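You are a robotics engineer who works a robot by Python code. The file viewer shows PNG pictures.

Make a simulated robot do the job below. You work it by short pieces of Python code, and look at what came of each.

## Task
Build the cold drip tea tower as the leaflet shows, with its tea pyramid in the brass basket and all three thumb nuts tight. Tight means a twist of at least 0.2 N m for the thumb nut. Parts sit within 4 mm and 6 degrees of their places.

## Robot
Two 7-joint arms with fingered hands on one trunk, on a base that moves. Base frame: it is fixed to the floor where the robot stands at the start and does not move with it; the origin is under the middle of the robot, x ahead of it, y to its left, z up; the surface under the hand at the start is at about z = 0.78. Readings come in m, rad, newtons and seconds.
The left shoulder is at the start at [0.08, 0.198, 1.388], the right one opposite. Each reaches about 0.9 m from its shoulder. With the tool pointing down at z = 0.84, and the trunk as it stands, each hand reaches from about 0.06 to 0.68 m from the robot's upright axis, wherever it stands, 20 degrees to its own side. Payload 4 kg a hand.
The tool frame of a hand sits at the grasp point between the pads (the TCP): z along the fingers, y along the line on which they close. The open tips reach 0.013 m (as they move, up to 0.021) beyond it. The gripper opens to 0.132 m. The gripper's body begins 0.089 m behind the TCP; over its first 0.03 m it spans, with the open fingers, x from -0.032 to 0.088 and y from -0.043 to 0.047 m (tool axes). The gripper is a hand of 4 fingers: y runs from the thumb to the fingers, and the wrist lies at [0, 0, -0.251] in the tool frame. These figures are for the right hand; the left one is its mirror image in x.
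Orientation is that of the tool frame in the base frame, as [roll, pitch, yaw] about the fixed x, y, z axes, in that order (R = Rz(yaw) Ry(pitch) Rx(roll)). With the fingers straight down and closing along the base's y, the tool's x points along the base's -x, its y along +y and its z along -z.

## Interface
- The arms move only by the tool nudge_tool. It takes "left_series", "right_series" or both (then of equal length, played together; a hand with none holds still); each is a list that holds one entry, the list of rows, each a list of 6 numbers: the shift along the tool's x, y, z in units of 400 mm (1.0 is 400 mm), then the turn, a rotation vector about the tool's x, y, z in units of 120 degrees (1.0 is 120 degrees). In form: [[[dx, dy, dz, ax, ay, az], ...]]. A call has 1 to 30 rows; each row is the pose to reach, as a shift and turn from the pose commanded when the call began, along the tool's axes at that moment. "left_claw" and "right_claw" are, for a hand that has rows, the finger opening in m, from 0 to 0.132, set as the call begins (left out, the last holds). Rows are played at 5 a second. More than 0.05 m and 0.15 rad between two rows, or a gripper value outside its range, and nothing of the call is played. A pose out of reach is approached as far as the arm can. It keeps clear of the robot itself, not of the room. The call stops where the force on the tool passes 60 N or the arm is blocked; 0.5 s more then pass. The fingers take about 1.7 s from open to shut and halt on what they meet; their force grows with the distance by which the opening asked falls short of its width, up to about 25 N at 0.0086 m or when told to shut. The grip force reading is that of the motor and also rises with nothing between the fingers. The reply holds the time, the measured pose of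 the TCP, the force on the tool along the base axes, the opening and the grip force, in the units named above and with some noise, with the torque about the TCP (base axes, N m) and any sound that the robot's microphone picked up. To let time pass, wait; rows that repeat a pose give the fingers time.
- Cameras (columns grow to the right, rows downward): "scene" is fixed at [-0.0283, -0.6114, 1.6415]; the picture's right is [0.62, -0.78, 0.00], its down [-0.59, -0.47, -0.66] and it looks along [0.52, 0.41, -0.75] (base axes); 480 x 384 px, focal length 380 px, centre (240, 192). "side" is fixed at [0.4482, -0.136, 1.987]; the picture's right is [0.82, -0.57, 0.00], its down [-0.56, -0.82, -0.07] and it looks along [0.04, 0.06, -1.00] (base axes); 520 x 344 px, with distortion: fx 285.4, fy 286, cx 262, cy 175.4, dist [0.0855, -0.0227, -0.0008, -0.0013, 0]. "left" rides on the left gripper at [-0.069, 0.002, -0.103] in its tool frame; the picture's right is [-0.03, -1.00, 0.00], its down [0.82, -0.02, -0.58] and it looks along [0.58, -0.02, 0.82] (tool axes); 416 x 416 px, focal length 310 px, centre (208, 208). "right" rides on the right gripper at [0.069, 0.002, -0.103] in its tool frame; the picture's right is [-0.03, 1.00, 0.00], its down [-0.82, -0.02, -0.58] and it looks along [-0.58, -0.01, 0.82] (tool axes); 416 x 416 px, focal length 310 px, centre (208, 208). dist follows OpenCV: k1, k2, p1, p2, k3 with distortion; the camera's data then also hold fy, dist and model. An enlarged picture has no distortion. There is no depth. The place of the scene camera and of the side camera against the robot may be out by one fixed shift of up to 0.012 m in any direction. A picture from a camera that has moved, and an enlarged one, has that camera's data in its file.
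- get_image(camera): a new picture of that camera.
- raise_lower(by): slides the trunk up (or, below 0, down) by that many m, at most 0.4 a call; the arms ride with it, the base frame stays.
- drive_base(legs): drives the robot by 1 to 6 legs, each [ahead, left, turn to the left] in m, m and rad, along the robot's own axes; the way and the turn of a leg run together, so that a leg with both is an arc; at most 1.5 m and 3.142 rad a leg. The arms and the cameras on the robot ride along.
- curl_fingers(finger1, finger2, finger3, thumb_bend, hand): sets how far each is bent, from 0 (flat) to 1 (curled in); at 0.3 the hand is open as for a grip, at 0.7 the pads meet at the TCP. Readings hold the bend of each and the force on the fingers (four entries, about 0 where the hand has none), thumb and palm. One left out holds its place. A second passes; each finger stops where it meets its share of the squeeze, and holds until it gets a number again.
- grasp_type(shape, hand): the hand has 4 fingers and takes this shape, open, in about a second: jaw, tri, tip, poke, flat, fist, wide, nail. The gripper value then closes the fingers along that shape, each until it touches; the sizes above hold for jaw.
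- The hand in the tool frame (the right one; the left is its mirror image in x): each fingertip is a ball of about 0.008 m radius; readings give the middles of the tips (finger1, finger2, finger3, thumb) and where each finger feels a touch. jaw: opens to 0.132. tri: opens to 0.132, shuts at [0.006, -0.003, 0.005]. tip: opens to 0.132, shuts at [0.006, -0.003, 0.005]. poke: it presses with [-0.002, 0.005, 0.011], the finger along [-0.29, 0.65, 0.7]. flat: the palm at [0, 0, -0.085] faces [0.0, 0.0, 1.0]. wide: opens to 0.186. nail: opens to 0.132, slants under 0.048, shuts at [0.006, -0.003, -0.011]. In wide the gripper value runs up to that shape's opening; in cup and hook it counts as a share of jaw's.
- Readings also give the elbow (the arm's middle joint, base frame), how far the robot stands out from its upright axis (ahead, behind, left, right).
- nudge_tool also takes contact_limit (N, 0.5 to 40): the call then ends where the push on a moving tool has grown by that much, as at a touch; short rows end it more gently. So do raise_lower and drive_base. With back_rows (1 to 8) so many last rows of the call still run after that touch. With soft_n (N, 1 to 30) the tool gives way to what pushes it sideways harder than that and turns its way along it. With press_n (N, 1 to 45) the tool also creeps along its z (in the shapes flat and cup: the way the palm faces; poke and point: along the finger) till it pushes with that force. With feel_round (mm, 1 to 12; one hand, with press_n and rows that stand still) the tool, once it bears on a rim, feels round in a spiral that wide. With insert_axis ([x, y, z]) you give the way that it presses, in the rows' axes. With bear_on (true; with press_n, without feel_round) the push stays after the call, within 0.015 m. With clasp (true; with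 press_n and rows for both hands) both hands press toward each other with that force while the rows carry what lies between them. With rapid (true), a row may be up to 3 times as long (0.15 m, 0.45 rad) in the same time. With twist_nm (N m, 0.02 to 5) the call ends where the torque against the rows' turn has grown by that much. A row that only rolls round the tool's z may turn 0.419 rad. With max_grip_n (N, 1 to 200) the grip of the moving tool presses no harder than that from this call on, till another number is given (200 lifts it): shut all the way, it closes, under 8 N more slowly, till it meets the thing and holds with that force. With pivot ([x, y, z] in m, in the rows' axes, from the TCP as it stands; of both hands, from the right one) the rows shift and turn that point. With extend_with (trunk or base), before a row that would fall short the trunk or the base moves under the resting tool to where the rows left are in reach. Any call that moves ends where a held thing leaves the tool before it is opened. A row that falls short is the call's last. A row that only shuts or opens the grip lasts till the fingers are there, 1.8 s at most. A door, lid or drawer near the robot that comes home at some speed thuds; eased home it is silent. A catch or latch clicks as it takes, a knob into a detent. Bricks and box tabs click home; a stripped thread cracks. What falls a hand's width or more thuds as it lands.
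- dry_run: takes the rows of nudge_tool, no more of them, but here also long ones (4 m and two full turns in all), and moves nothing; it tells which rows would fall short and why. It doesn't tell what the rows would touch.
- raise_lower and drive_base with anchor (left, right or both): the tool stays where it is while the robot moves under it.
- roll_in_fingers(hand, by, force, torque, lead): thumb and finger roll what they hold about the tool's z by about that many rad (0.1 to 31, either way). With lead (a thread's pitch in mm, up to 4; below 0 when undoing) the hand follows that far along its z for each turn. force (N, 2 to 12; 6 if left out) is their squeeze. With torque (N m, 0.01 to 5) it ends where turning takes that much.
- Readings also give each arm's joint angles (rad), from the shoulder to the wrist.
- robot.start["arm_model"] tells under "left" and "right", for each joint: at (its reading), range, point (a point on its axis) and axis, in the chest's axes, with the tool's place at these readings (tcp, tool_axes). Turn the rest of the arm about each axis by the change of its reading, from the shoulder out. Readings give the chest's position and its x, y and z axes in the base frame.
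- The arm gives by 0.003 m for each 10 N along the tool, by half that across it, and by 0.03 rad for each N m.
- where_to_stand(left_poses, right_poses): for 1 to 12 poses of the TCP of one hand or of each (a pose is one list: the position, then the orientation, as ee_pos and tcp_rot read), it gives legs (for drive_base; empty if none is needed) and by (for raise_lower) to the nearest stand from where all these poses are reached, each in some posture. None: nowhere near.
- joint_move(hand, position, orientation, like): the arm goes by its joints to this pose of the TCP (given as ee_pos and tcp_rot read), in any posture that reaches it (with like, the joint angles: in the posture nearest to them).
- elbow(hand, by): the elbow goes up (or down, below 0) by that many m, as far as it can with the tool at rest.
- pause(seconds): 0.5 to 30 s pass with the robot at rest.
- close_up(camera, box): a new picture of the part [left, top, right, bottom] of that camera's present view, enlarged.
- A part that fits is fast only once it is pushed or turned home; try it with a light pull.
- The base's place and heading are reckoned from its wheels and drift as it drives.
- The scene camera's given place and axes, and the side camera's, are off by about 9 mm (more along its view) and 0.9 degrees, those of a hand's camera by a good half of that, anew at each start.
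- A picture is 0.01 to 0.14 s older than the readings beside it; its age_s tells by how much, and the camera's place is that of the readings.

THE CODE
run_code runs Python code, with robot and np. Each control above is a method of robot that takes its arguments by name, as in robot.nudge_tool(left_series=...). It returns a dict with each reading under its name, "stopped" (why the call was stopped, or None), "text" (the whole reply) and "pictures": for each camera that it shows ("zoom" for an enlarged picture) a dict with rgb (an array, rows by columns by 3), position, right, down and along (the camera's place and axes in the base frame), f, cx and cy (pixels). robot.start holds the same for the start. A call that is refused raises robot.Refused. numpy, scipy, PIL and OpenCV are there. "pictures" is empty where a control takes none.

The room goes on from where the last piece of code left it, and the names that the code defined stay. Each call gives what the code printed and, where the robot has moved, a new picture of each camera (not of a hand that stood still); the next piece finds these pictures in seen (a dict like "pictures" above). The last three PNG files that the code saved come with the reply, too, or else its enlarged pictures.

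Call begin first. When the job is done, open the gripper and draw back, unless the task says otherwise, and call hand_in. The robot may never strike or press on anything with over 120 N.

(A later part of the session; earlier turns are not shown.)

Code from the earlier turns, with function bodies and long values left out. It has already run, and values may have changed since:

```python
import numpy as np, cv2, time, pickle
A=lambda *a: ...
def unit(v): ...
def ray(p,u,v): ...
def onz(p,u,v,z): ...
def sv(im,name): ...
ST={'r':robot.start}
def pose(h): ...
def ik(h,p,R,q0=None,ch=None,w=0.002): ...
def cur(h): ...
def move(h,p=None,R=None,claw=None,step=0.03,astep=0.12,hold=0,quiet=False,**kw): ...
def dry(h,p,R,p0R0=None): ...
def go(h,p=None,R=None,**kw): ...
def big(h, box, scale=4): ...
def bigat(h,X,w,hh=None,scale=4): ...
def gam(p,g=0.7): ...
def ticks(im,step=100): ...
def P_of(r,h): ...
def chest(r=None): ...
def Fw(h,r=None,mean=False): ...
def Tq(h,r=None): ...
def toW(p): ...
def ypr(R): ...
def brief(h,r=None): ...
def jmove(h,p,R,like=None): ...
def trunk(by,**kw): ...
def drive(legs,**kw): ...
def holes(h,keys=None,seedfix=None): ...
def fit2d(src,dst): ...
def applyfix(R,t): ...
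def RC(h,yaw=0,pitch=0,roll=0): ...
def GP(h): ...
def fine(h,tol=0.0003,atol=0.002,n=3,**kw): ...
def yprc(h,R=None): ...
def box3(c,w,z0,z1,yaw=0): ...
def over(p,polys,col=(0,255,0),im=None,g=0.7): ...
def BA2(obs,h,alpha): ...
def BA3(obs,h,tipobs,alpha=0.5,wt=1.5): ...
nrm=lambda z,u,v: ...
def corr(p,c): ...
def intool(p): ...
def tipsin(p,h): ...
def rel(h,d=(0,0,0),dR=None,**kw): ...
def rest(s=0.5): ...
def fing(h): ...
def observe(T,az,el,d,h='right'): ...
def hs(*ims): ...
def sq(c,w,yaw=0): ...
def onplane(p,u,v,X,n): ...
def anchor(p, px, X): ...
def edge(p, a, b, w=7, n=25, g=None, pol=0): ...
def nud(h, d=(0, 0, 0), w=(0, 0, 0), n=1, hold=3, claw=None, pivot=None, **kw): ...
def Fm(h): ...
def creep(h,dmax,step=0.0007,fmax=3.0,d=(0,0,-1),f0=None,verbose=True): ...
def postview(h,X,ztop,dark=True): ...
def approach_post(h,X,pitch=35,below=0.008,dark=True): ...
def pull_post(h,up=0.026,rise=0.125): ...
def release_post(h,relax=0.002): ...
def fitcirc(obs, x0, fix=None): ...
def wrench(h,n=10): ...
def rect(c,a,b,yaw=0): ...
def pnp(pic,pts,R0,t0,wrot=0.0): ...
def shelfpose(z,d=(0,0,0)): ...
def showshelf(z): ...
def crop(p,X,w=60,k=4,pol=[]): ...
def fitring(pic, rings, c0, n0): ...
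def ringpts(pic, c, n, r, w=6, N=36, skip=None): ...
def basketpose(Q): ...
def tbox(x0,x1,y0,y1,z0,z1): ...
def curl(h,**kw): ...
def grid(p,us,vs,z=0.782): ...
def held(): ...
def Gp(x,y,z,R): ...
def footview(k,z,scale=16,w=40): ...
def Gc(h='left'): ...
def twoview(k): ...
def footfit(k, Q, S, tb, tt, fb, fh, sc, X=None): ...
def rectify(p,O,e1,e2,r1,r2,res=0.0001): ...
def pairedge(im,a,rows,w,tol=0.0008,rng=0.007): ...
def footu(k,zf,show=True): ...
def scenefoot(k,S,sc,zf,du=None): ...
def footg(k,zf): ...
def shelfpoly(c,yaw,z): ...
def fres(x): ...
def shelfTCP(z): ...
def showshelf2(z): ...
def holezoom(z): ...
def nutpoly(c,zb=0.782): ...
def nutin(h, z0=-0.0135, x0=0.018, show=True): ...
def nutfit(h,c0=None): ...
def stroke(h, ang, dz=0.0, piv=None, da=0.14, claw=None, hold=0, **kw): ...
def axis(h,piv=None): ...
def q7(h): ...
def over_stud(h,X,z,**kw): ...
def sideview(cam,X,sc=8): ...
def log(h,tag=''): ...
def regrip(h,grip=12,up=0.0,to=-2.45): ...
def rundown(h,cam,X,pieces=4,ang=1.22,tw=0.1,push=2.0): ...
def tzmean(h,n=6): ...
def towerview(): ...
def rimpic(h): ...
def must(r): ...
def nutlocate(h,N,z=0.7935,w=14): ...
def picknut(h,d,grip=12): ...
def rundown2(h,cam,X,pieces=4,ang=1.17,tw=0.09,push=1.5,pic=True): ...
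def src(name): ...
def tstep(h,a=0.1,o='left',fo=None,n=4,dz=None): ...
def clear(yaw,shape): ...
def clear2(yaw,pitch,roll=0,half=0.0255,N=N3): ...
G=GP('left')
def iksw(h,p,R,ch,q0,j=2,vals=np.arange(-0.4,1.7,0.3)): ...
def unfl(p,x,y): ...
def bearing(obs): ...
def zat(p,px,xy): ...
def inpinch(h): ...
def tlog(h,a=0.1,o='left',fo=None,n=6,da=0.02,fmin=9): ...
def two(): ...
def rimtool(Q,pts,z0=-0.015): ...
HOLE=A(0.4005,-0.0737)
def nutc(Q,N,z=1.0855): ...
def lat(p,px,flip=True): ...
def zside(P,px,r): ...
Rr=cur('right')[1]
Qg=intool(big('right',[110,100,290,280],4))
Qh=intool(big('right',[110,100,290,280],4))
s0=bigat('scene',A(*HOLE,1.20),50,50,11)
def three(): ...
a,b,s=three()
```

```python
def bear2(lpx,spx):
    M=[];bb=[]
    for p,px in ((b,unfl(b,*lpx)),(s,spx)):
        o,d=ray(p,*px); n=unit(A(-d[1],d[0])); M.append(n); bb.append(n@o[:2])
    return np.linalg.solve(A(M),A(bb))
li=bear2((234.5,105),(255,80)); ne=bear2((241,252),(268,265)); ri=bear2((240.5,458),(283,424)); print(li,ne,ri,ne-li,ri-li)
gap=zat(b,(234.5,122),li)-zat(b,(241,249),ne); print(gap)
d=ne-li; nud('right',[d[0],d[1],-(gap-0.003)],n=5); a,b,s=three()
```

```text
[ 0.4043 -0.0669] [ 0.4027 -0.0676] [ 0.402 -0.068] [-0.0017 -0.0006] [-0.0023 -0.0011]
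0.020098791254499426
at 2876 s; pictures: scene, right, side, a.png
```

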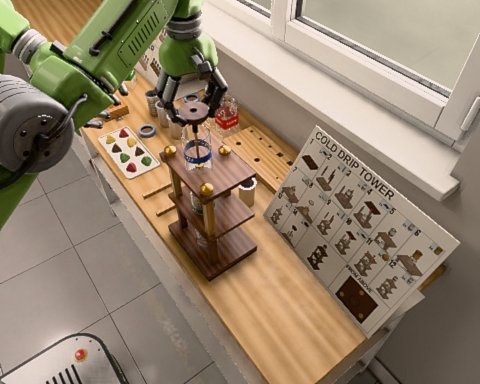

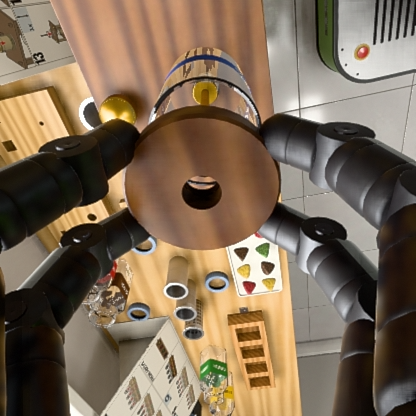

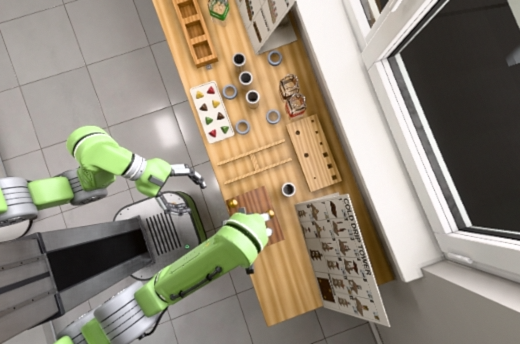

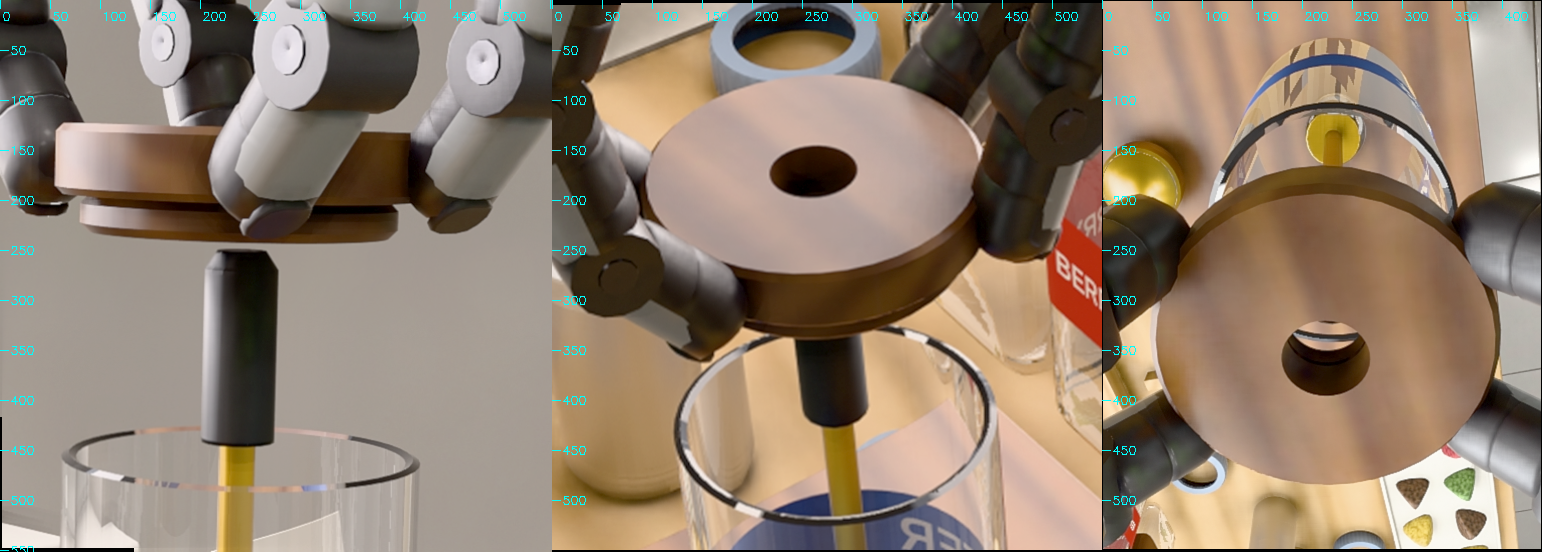

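```python
li=bear2((239.5,222),(261.5,171)); d=(ne+ri)/2-li; print(li,d)
nud('right',[d[0],d[1],0]); ffr,_=wrench('right',3)
s_,F=creep('right',0.010,0.001,0.8,f0=ffr)
if F[2]<0.8: s_,F=creep('right',0.020,0.002,0.8,f0=ffr)
a,b,s=three()
```

```text
[ 0.4033 -0.0677] [-0.001  -0.0001]
creep [(1.0, [0.4, 0.0, -0.2]), (2.0, [0.2, -0.3, -0.0]), (3.0, [-0.1, -0.8, -0.3]), (4.0, [0.2, -0.5, -0.1]), (5.0, [0.2, -0.6, 0.2]), (6.0, [0.2, -0.3, 0.1]), (7.0, [-0.1, -0.0, -0.2]), (8.0, [0.2, -0.5, -0.3]), (9.0, [0.4, -0.2, 0.1]), (10.0, [0.2, -0.3, -0.1])] 
creep [(2.0, [0.3, -0.8, -0.2]), (4.0, [0.2, -0.3, -0.1]), (6.0, [0.1, -0.6, 0.0]), (8.0, [0.1, -0.4, 0.0]), (10.0, [0.2, -0.3, -0.2]), (12.0, [0.2, -0.4, -0.1]), (14.0, [0.3, -0.2, 0.1]), (16.0, [-0.0, -0.3, 0.1]), (18.0, [0.1, 0.1, 0.1]), (20.0, [-0.0, -0.5, 0.1])]
at 2905 s; pictures: scene, right, side, a.png
```

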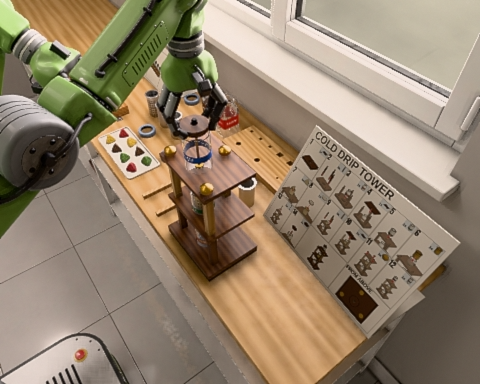

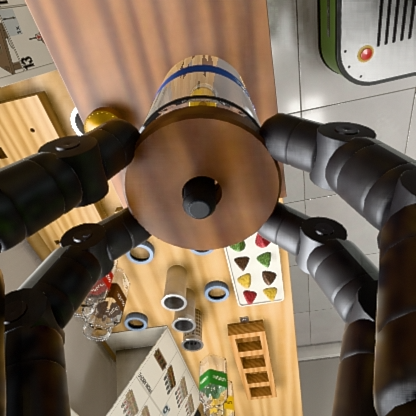

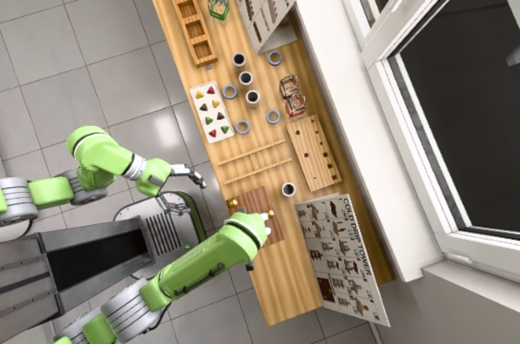

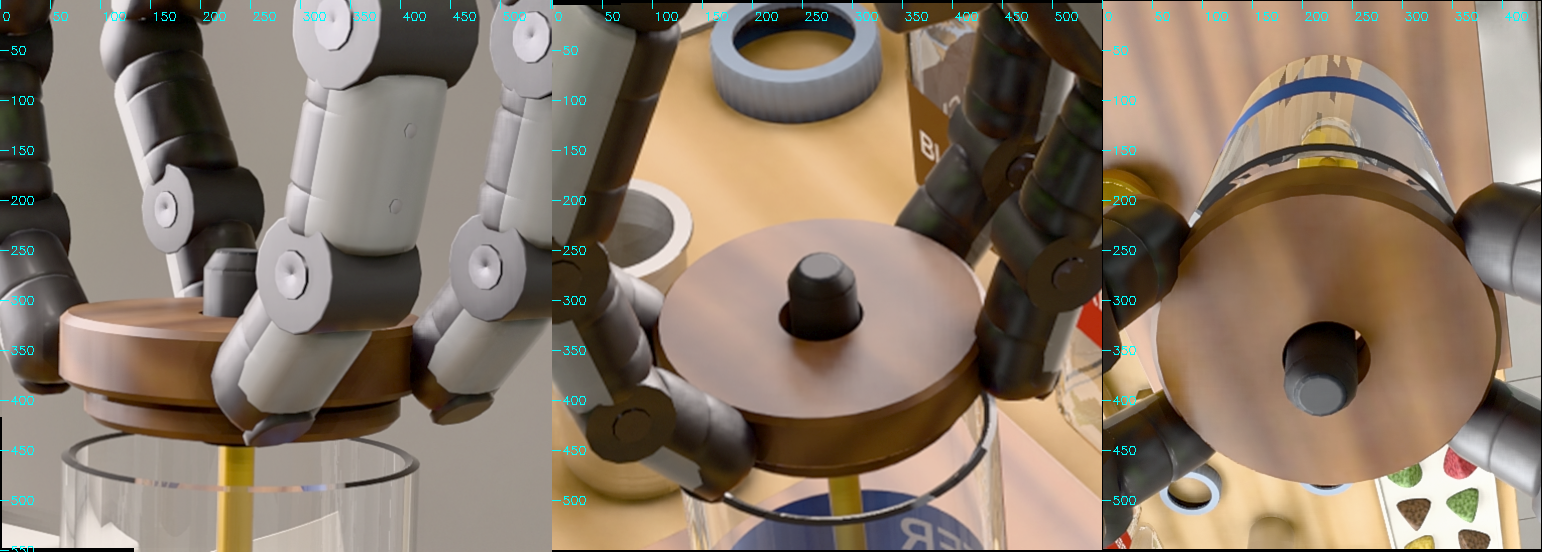

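```python
li=bear2((243,412),(269,317)); d=ri-li; print(li,d)
nud('right',[d[0],d[1],-0.003],n=2)
s_,F=creep('right',0.014,0.001,1.0,f0=ffr); a,b,s=three(); brief('right'); fing('right')
```

```text
[ 0.4016 -0.0679] [ 0.0004 -0.0002]
creep [(1.0, [0.2, -0.2, -0.0]), (2.0, [0.2, -0.4, -0.4]), (3.0, [0.1, -0.4, -0.1]), (4.0, [0.1, -0.3, -0.2]), (5.0, [0.1, -0.3, -0.5]), (6.0, [0.4, -0.3, 0.5]), (7.0, [0.0, -0.3, -0.1]), (8.0, [0.1, -0.5, 0.0]), (9.0, [-0.3, -0.6, 1.0])] 
R p [ 0.4025 -0.0698  1.1735] ypr [80.17 -0.06 -0.03] F [ 0.1 -0.2  0. ] T [-0.02  0.04  0.03] w 0.0422 gf 9.7 
  ff [9.2, 10.0, 9.2, 0.0, 9.8, 0.0] tips [[0.0172, 0.0288, 0.0049], [-0.0182, 0.0287, 0.0055], [-0.0182, -0.028, 0.0056], [0.0195, -0.0275, 0.005]] {'right_touch': [[0.0163, 0.0241, 0.0046], [-0.0156, 0.024, 0.0046], [-0.0156, -0.0241, 0.0055], [0.016, -0.0222, 0.0051]]}
at 2918 s; pictures: scene, right, side, a.png
```

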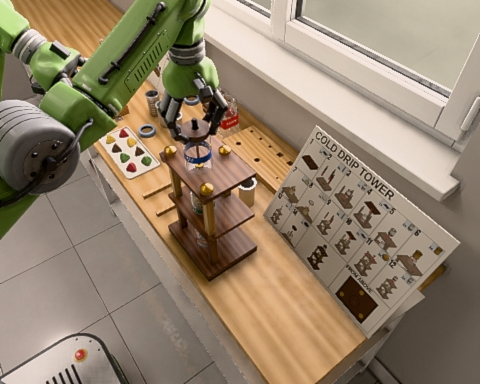

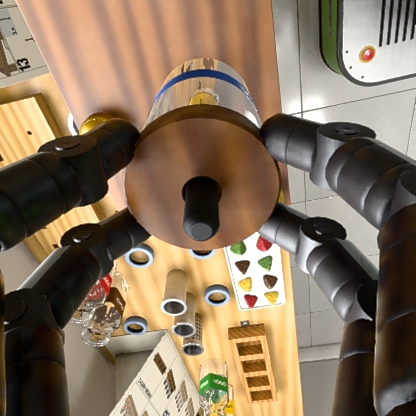

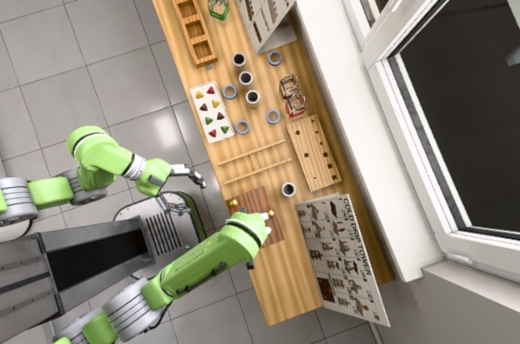

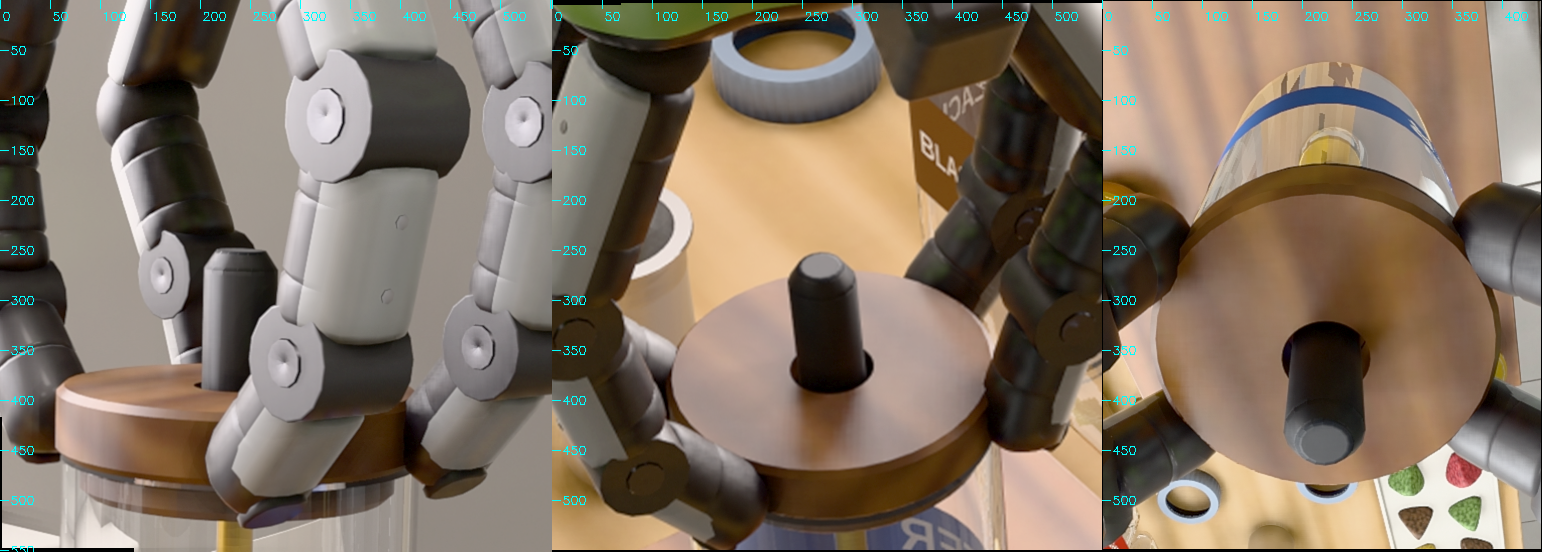

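```python
nud('right',[-0.0005,-0.0004,0])
s_,F=creep('right',0.003,0.0005,1.8,f0=ffr)
nud('right',[0,0,0.0004],claw=0.068,hold=7); fing('right')
must(rel('right',[0,0,0.05],step=0.007)); print(pose('right')[0])
a,b,s=three()
```

```text
creep [(0.5, [0.6, -0.4, 2.1])] 
  ff [0.1, 0.0, 0.0, 0.0, 0.0, 0.1] tips [[0.0184, 0.0433, 0.0045], [-0.018, 0.0418, 0.0044], [-0.0185, -0.041, 0.0051], [0.0195, -0.0419, 0.0047]] {'right_touch': [[0.0162, 0.0241, 0.0049], [-0.0156, 0.0236, 0.005], [-0.0157, -0.0236, 0.0043], [0.0171, -0.0239, 0.0054]]}
R p [ 0.4014 -0.0703  1.2241] ypr [80.17 -0.06 -0.03] F [ 0.  -0.4  0. ] T [-0.01 -0.    0.01] w 0.0673 gf 0.1 
[ 0.4014 -0.0703  1.2241]
at 2925 s; pictures: scene, right, side, a.png
```

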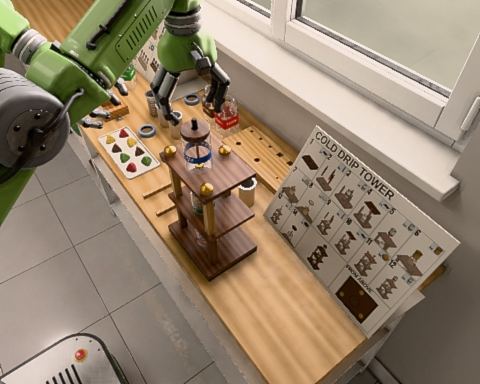

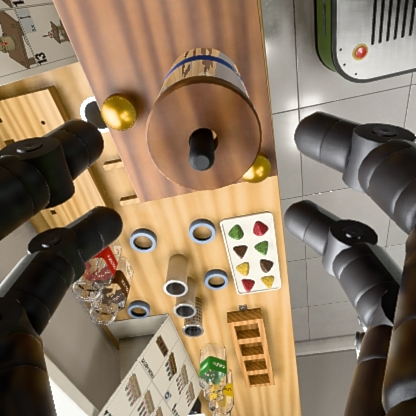

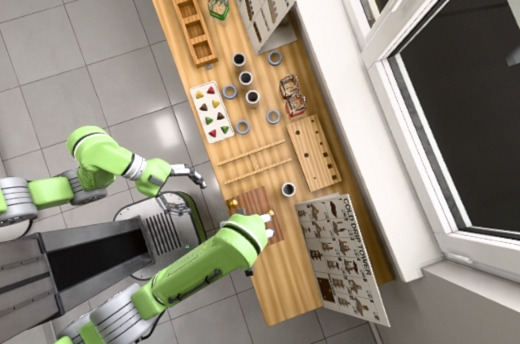

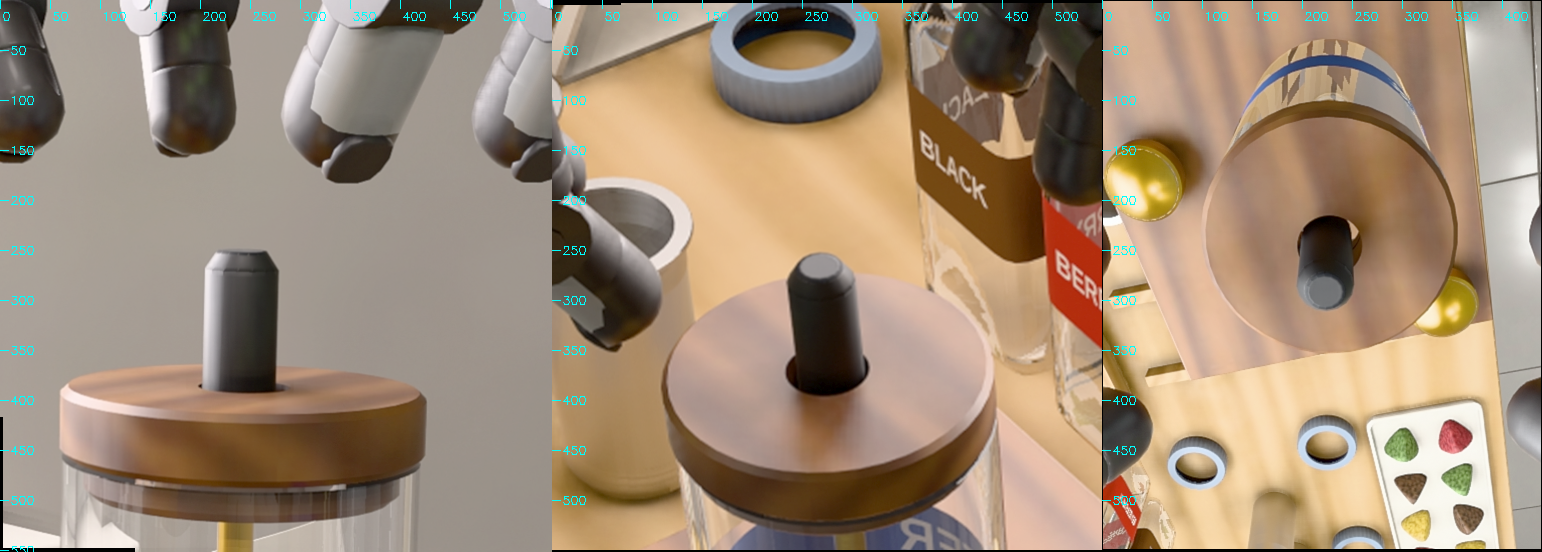

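```python
go('right',A(0.415,-0.17,1.228),step=0.015)
go('right',A(0.38,-0.30,1.16),RC('right',60,20),step=0.02,claw=0.11)
p,R=observe(A(*HOLE,0.99),50,10,0.42,'right'); print(p,dry('right',p,R)[:80])
pl,Rl=observe(A(*HOLE,0.99),-55,14,0.42,'left'); print(pl,dry('left',pl,Rl)[:80])
a,b=towerview()
```

```text
R p [ 0.4151 -0.1699  1.2274] ypr [80.17  0.06 -0.03] F [ 0.7  0.7 -0.3] T [-0.01  0.03  0.01] w 0.0673 gf 0.1 
R p [ 0.3795 -0.3003  1.1587] ypr [59.77 20.45  0.49] F [-0.9 -0.8 -0.6] T [ 0.   -0.05 -0.02] w 0.109 gf 0.1 
[ 0.2103 -0.2943  1.0381] every row is in reach
right fingertips at the last pose, as now bent (base frame
[0.2321 0.1596 1.0587] every row is in reach
left fingertips at the last pose, as now bent (base frame)
at 2929 s; pictures: scene, right, side, a.png
```

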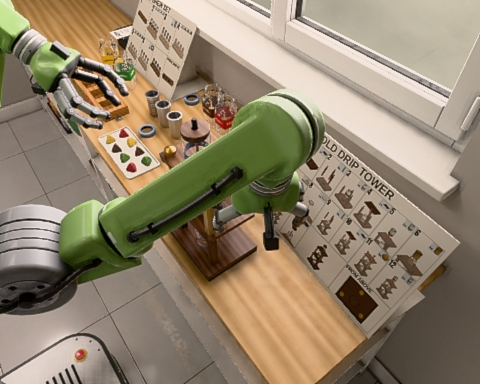

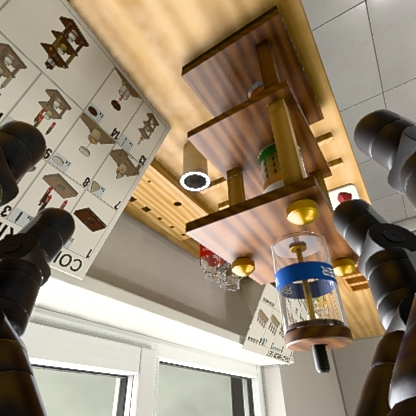

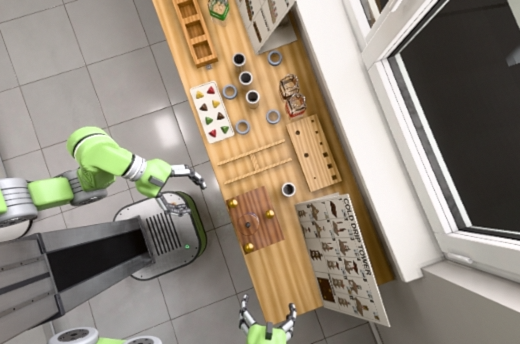

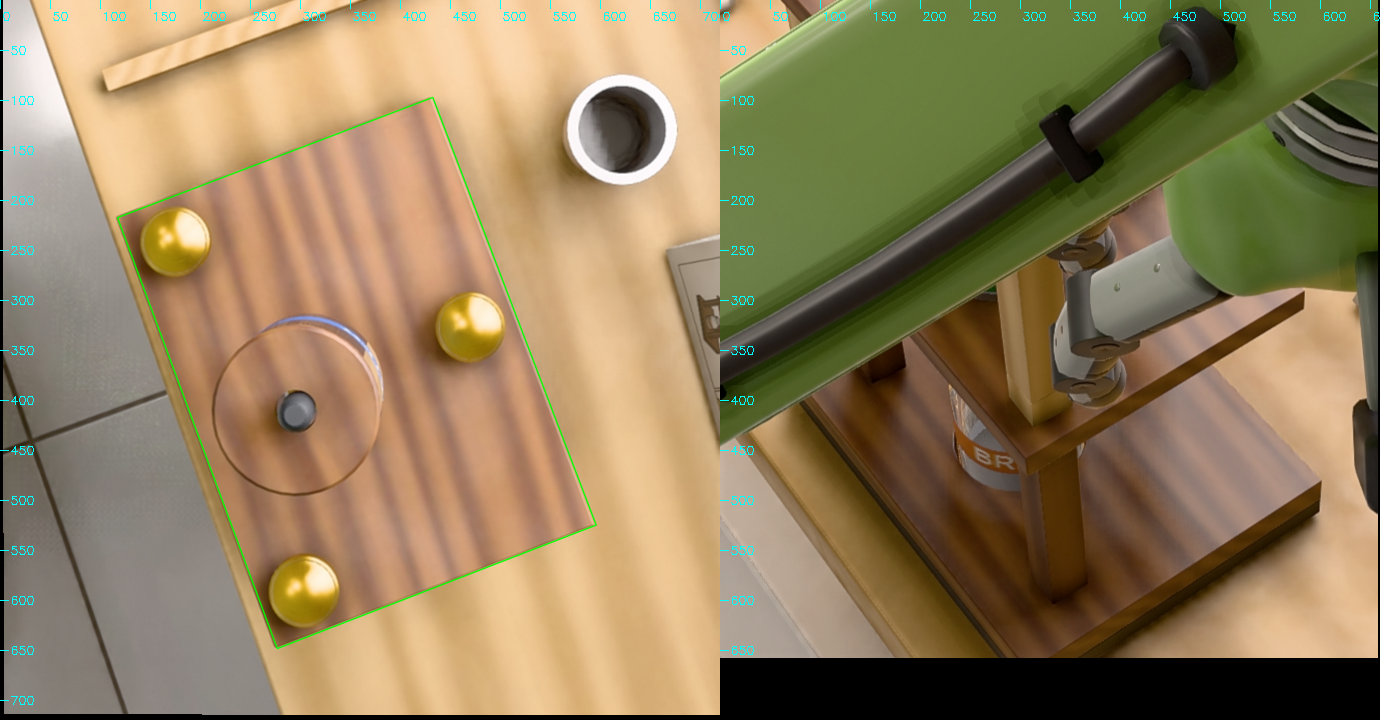

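```python
go('right',A(0.29,-0.33,1.10),RC('right',52,35),step=0.02)
go('right',p,R,step=0.02)
go('left',A(0.26,0.14,1.14),RC('left',-52,45),step=0.02,claw=0.11)
go('left',pl,Rl,step=0.02)
a=bigat('right',A(*HOLE,0.99),190,340,3); b=bigat('left',A(*HOLE,0.99),190,340,3)
sv(hs(gam(a,0.75)[::-1,::-1].copy(),gam(b,0.7)[::-1,::-1].copy()),'a.png')
```

```text
R p [ 0.2889 -0.3295  1.0997] ypr [51.81 35.07  0.26] F [-0.4 -0.5 -1. ] T [ 0.03 -0.   -0.01] w 0.109 gf 0.2 
R p [ 0.21   -0.2945  1.0373] ypr [49.97 44.86 -0.03] F [-0.   0.8  0. ] T [ 0.01 -0.01 -0.02] w 0.109 gf 0.0 
L p [0.2586 0.1396 1.1427] ypr [128.3  -44.29   0.32] F [-0.9 -0.1  0.4] T [-0.01  0.01  0.01] w 0.1078 gf 0.2 
L p [0.2286 0.16   1.0609] ypr [125.72 -40.05   0.49] F [ 0.3  0.2 -0.3] T [0.03 0.02 0.02] w 0.1079 gf 0.0
at 2936 s; pictures: scene, right, left, side, a.png
```

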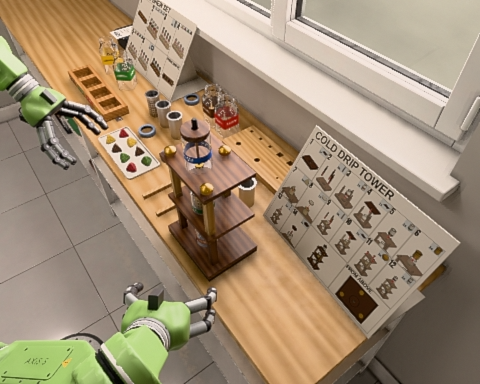

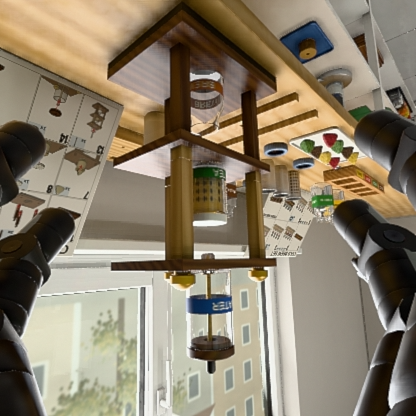

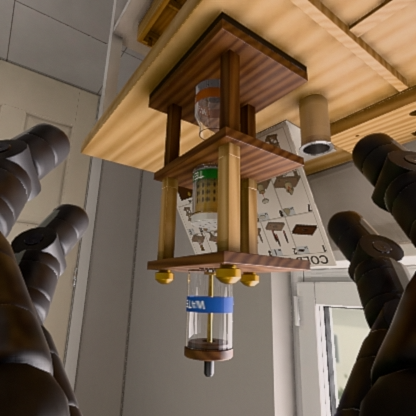

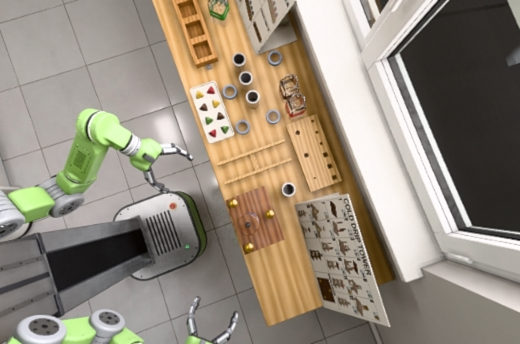

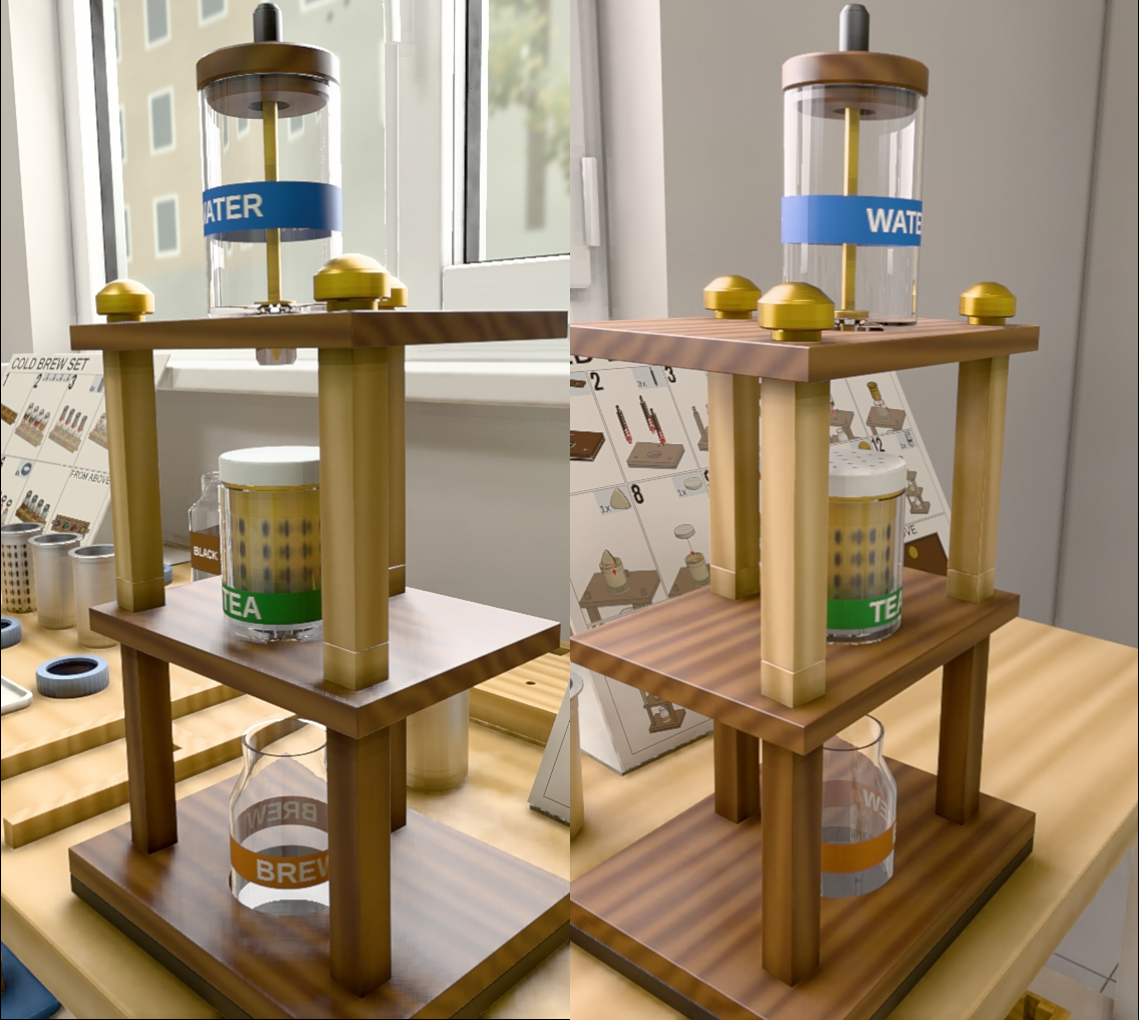

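```python
ims=[];PQ={}
for nm,h,X in [('FRl','right',(0.373,-0.145,0.925)),('FLl','left',(0.3715,-0.0015,0.925)),('Bl','left',(0.468,-0.073,0.925)),('FRd','right',(0.373,-0.145,0.805)),('FLd','left',(0.3715,-0.0015,0.805)),('Bd','left',(0.468,-0.073,0.805))]:
    q=bigat(h,A(X),50,44,9); PQ[nm]=q; ims.append(ticks(gam(q,0.55)[::-1,::-1].copy(),50))
sv(np.vstack([hs(*ims[:3]),hs(*ims[3:])]),'a.png')
a=bigat('right',A(*HOLE,0.97),80,100,7); b=bigat('right',A(*HOLE,0.84),80,100,7)
sv(hs(gam(a,0.7)[::-1,::-1].copy(),gam(b,0.7)[::-1,::-1].copy()),'b.png')
```

```text
Traceback (most recent call last):
  File "code332", line 4, in <module>
    sv(np.vstack([hs(*ims[:3]),hs(*ims[3:])]),'a.png')
       ~~~~~~~~~^^^^^^^^^^^^^^^^^^^^^^^^^^^^^
ValueError: all the input array dimensions except for the concatenation axis must match exactly, but along dimension 1, the array at index 0 has size 1349 and the array at index 1 has size 1350
at 2936 s; pictures: 6448_zoom.png, 6451_zoom.png, 6452_zoom.png
```

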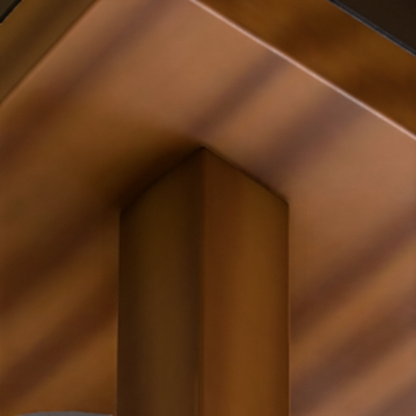

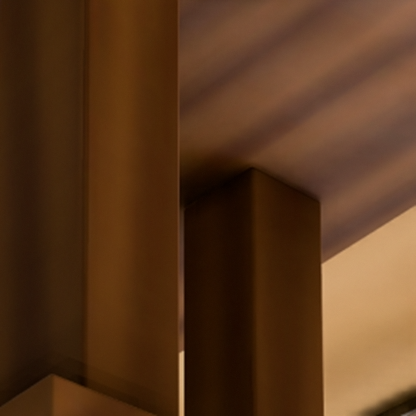

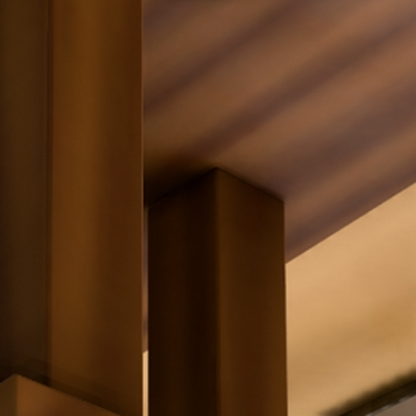

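```python
cv=[np.pad(i,((0,400-i.shape[0]),(0,452-i.shape[1]),(0,0))) for i in ims]
sv(np.vstack([np.hstack(cv[:3]),np.hstack(cv[3:])]),'a.png')
a=bigat('right',A(*HOLE,0.97),80,100,7); b=bigat('right',A(*HOLE,0.84),80,100,7)
sv(hs(gam(a,0.7)[::-1,::-1].copy(),gam(b,0.7)[::-1,::-1].copy()),'b.png')
```

```text
at 2936 s; pictures: a.png, b.png
```

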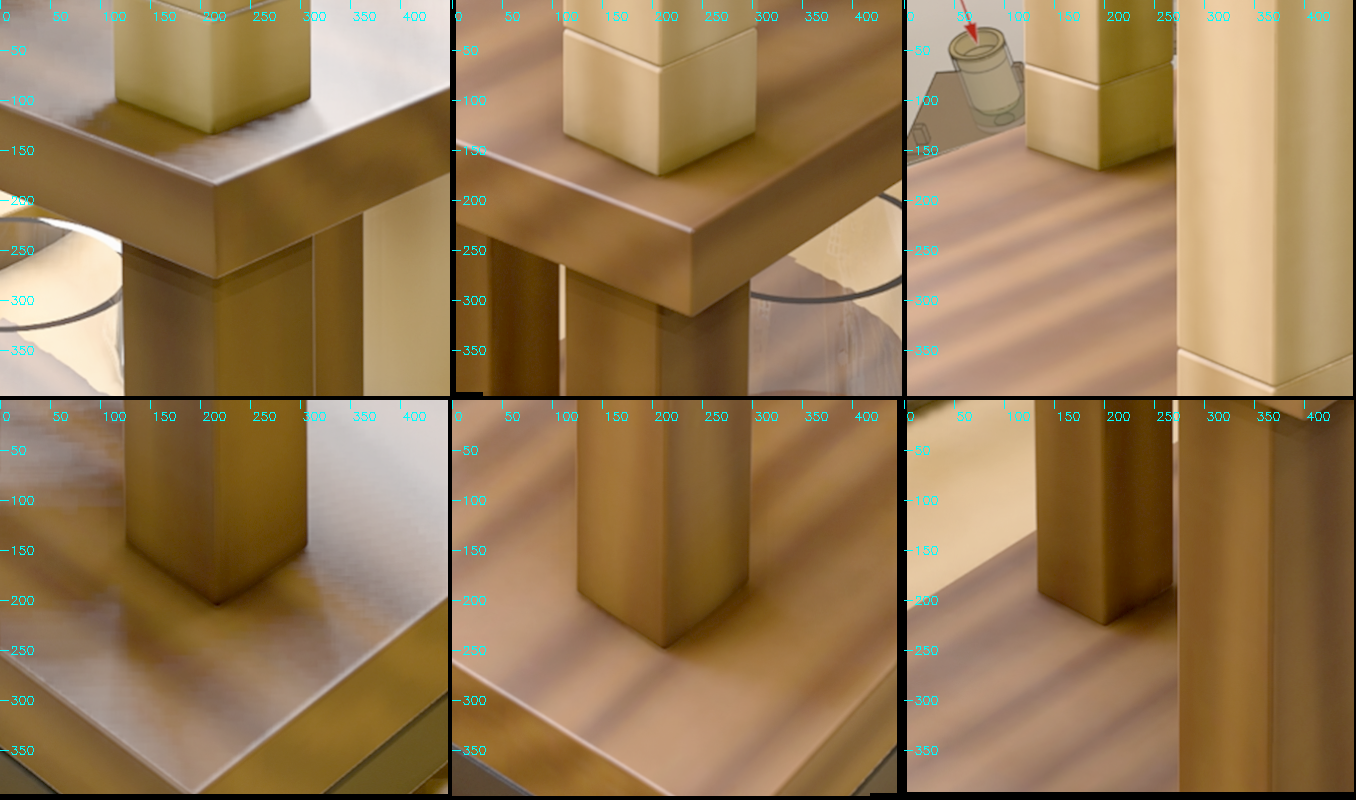

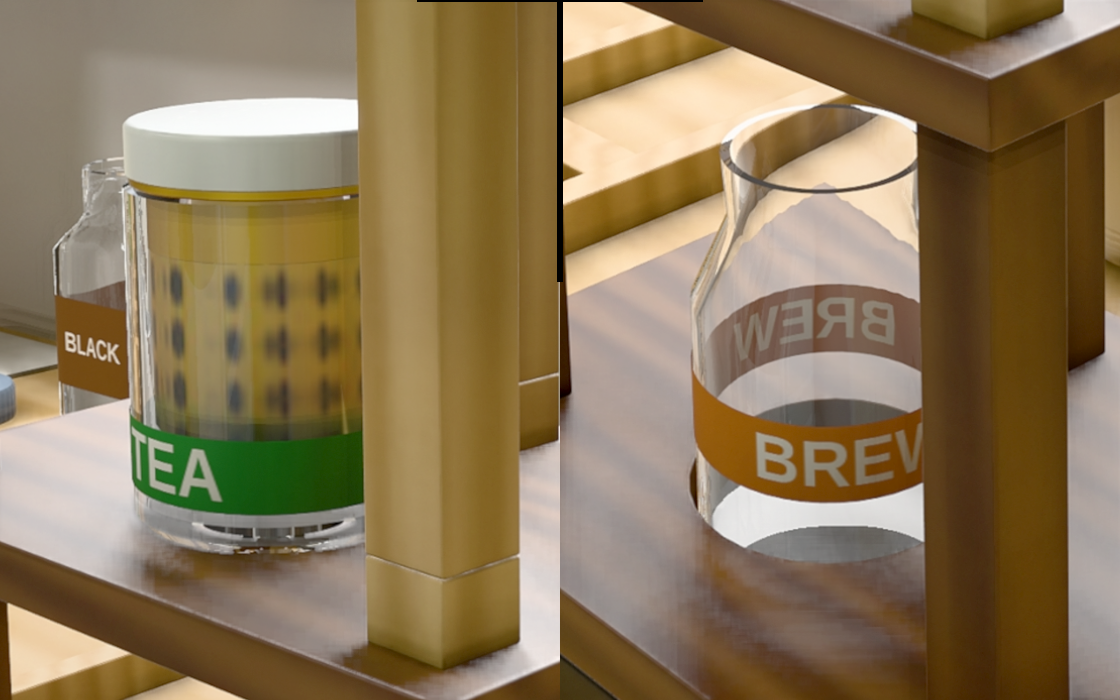

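```python
for nm,(l,n,r_,y) in {'FRl':(115,215,311,90),'FLl':(112,208,304,120),'Bl':(122,196,270,130),'FRd':(126,217,307,120),'FLd':(126,213,297,160),'Bd':(133,201,268,170)}.items():
    q=PQ[nm]; az=[np.degrees(np.arctan2(*ray(q,*unfl(q,x_,y))[1][[1,0]])) for x_ in (l,n,r_)]
    wl=az[0]-az[1]; wr=az[1]-az[2]; psi=(az[1]-np.degrees(np.arctan2(wr,wl))+45)%90-45
    print(nm,'view az %.1f'%az[1],'yaw %.1f'%psi)
# shelf edges in the same pictures for reference
q=PQ['FRl']; P1=[onz(q,*unfl(q,*px),0.934) for px in [(215,184),(445,90),(5,102)]]; print('mid shelf',np.degrees(np.arctan2(*(P1[1]-P1[0])[[1,0]])),np.degrees(np.arctan2(*(P1[2]-P1[0])[[1,0]]))-90)
```

```text
FRl view az 44.3 yaw 0.6
FLl view az -49.9 yaw -5.1
Bl view az -46.1 yaw -1.3
FRd view az 44.2 yaw -0.3
FLd view az -50.0 yaw -4.1
Bd view az -46.2 yaw -0.9
mid shelf 0.8091982584534584 -0.28262466406745546
at 2936 s; pictures: none, as the robot has not moved
```

```python
q=PQ['FLl']; P1=[onz(q,*unfl(q,*px),0.934) for px in [(240,231),(448,107),(5,142)]]; print('mid shelf (left cam)',np.degrees(np.arctan2(*(P1[1]-P1[0])[[1,0]]))+90,np.degrees(np.arctan2(*(P1[2]-P1[0])[[1,0]])))
ims=[]
for nm,h,X,w,sc in [('FLl_r','right',(0.3715,-0.0015,0.94),32,14),('FLd_r','right',(0.3715,-0.0015,0.815),32,14),('FLl2','left',(0.3715,-0.0015,0.94),38,11.8),('FLd2','left',(0.3715,-0.0015,0.815),38,11.8),('FLtop','left',(0.3715,-0.0015,1.045),38,11.8),('FLdtop','left',(0.3715,-0.0015,0.905),38,11.8)]:
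    q=bigat(h,A(X),w,w*0.85,sc); PQ[nm]=q; ims.append(ticks(gam(q,0.55)[::-1,::-1].copy(),50))
cv=[np.pad(i,((0,390-i.shape[0]),(0,452-i.shape[1]),(0,0))) for i in ims]
sv(np.vstack([np.hstack(cv[:3]),np.hstack(cv[3:])]),'a.png')
```

```text
mid shelf (left cam) 0.7686431266876212 1.5024301321551925
at 2936 s; pictures: a.png
```

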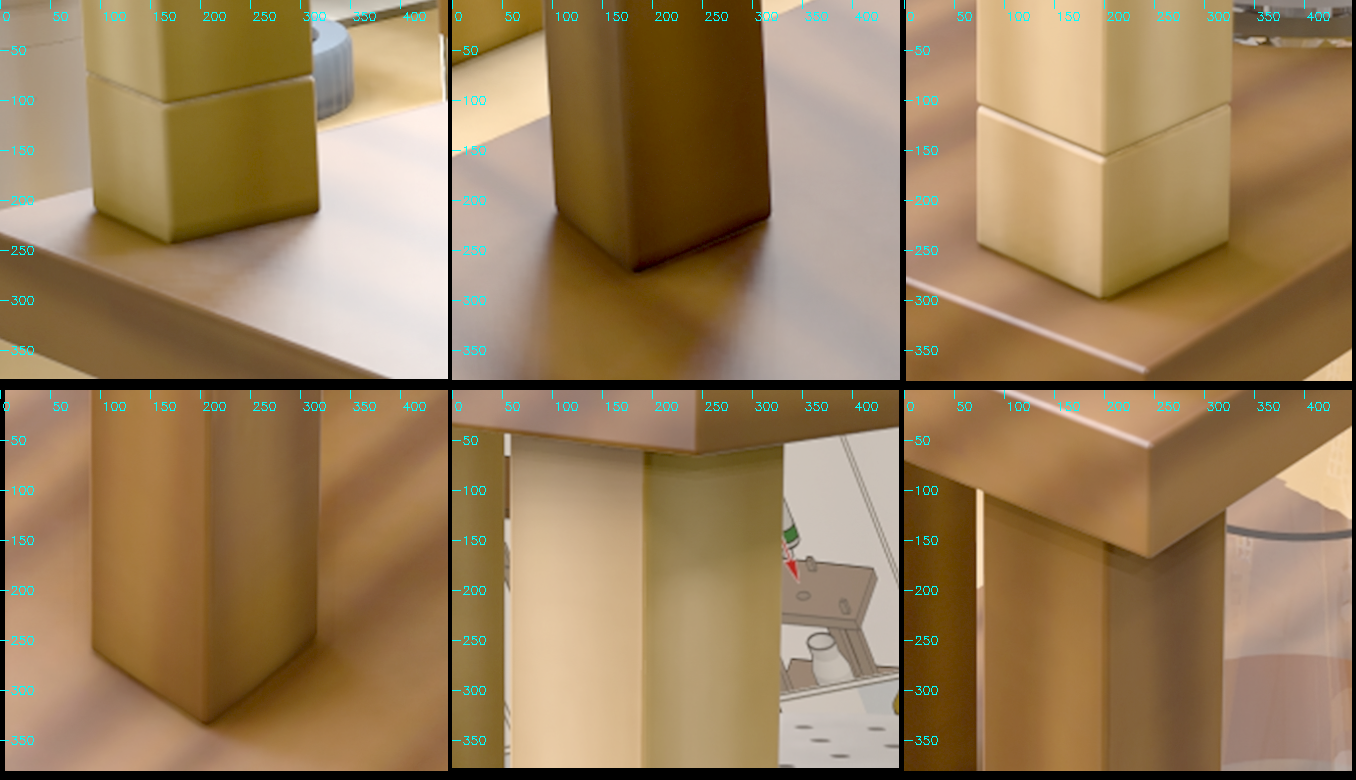

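```python
def pyaw(nm,l,n,r_,y):
    q=PQ[nm]; az=[np.degrees(np.arctan2(*ray(q,*unfl(q,x_,y))[1][[1,0]])) for x_ in (l,n,r_)]
    wl=az[0]-az[1]; wr=az[1]-az[2]; psi=(az[1]-np.degrees(np.arctan2(wr,wl))+45)%90-45
    print(nm,'view az %.1f'%az[1],'yaw %.1f'%psi)
pyaw('FLl_r',91,167,318,170); pyaw('FLd_r',102,181,317,190); pyaw('FLl2',73,199,326,200); pyaw('FLd2',92,208,317,220); pyaw('FLtop',58,190,329,200); pyaw('FLdtop',80,203,321,250)
def edges(nm,z,n,l,r_):
    q=PQ[nm]; P=[onz(q,*unfl(q,*px),z) for px in (n,l,r_)]; print(nm,[round((np.degrees(np.arctan2(*(X-P[0])[[1,0]]))+45)%90-45,1) for X in P[1:]],[round(np.linalg.norm(X-P[0]),4) for X in P[1:]])
edges('FLl2',0.934,(198,298),(73,244),(325,242)); edges('FLd2',0.805,(207,335),(92,260),(316,245))
```

```text
FLl_r view az 58.4 yaw -5.1
FLd_r view az 58.3 yaw -1.8
FLl2 view az -49.9 yaw -5.3
FLd2 view az -50.0 yaw -3.4
FLtop view az -49.8 yaw -6.4
FLdtop view az -50.0 yaw -3.9
FLl2 [np.float64(-3.0), np.float64(-6.3)] [np.float64(0.0171), np.float64(0.0175)]
FLd2 [np.float64(-1.7), np.float64(-2.8)] [np.float64(0.0169), np.float64(0.0175)]
at 2936 s; pictures: none, as the robot has not moved
```

```python
src('curl')
go('right',A(0.20,-0.40,1.07),RC('right',15,28),step=0.025,claw=0.06)
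go('right',A(0.15,-0.557,1.08),RC('right',-40,10),step=0.03)
go('left',A(0.33,0.19,1.12),RC('left',-75,42),step=0.02,claw=0.034)
c,Rc=chest(); q0=A(ST['r']['left_joint angles']); print(q0.round(2),c)
PP=A(0.3735,0.001,0.963)
for cz in (1.33,1.28,1.23,1.18):
    out=[]
    for yaw in (-95,-80,-65):
        R=RC('left',yaw,48); q,e=ik('left',PP-R@G,R,q0=q0,ch=(A(c[0],c[1],cz),Rc),w=0.0005); out.append((round(e,4),q[[2,4,5]].round(2).tolist()))
    print(cz,out)
```

```text
curl none
R p [ 0.2007 -0.4007  1.07  ] ypr [14.79 27.79  0.38] F [ 0.1 -0.9 -0.9] T [-0.01 -0.01  0.01] w 0.0589 gf 0.0 
R p [ 0.1483 -0.5582  1.081 ] ypr [-40.28   9.74   0.21] F [-0.4  0.4 -0.9] T [-0.01 -0.01  0.01] w 0.0602 gf 0.0 
L p [0.3287 0.1905 1.1175] ypr [104.69 -41.83   0.21] F [ 0.3  0.5 -0.4] T [ 0.    0.03 -0.01] w 0.0341 gf 0.1 
[ 0.36  0.02  0.88  1.23  2.68  2.88 -1.  ] [-0.1908 -0.0109  1.4148]
1.33 [(0.0402, [-0.21, 2.84, 2.68]), (0.0594, [-0.21, 2.84, 2.54]), (0.061, [-0.21, 2.84, 2.29])]
1.28 [(0.0225, [-0.21, 2.84, 2.76]), (0.0415, [-0.21, 2.84, 2.62]), (0.0429, [-0.21, 2.84, 2.39])]
1.23 [(0.0066, [-0.21, 2.84, 2.83]), (0.025, [-0.21, 2.84, 2.7]), (0.0258, [-0.21, 2.84, 2.49])]
1.18 [(0.0034, [0.55, 2.84, 2.84]), (0.0101, [-0.21, 2.84, 2.77]), (0.0099, [-0.21, 2.84, 2.58])]
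at 2941 s; pictures: scene, right, left, side
```

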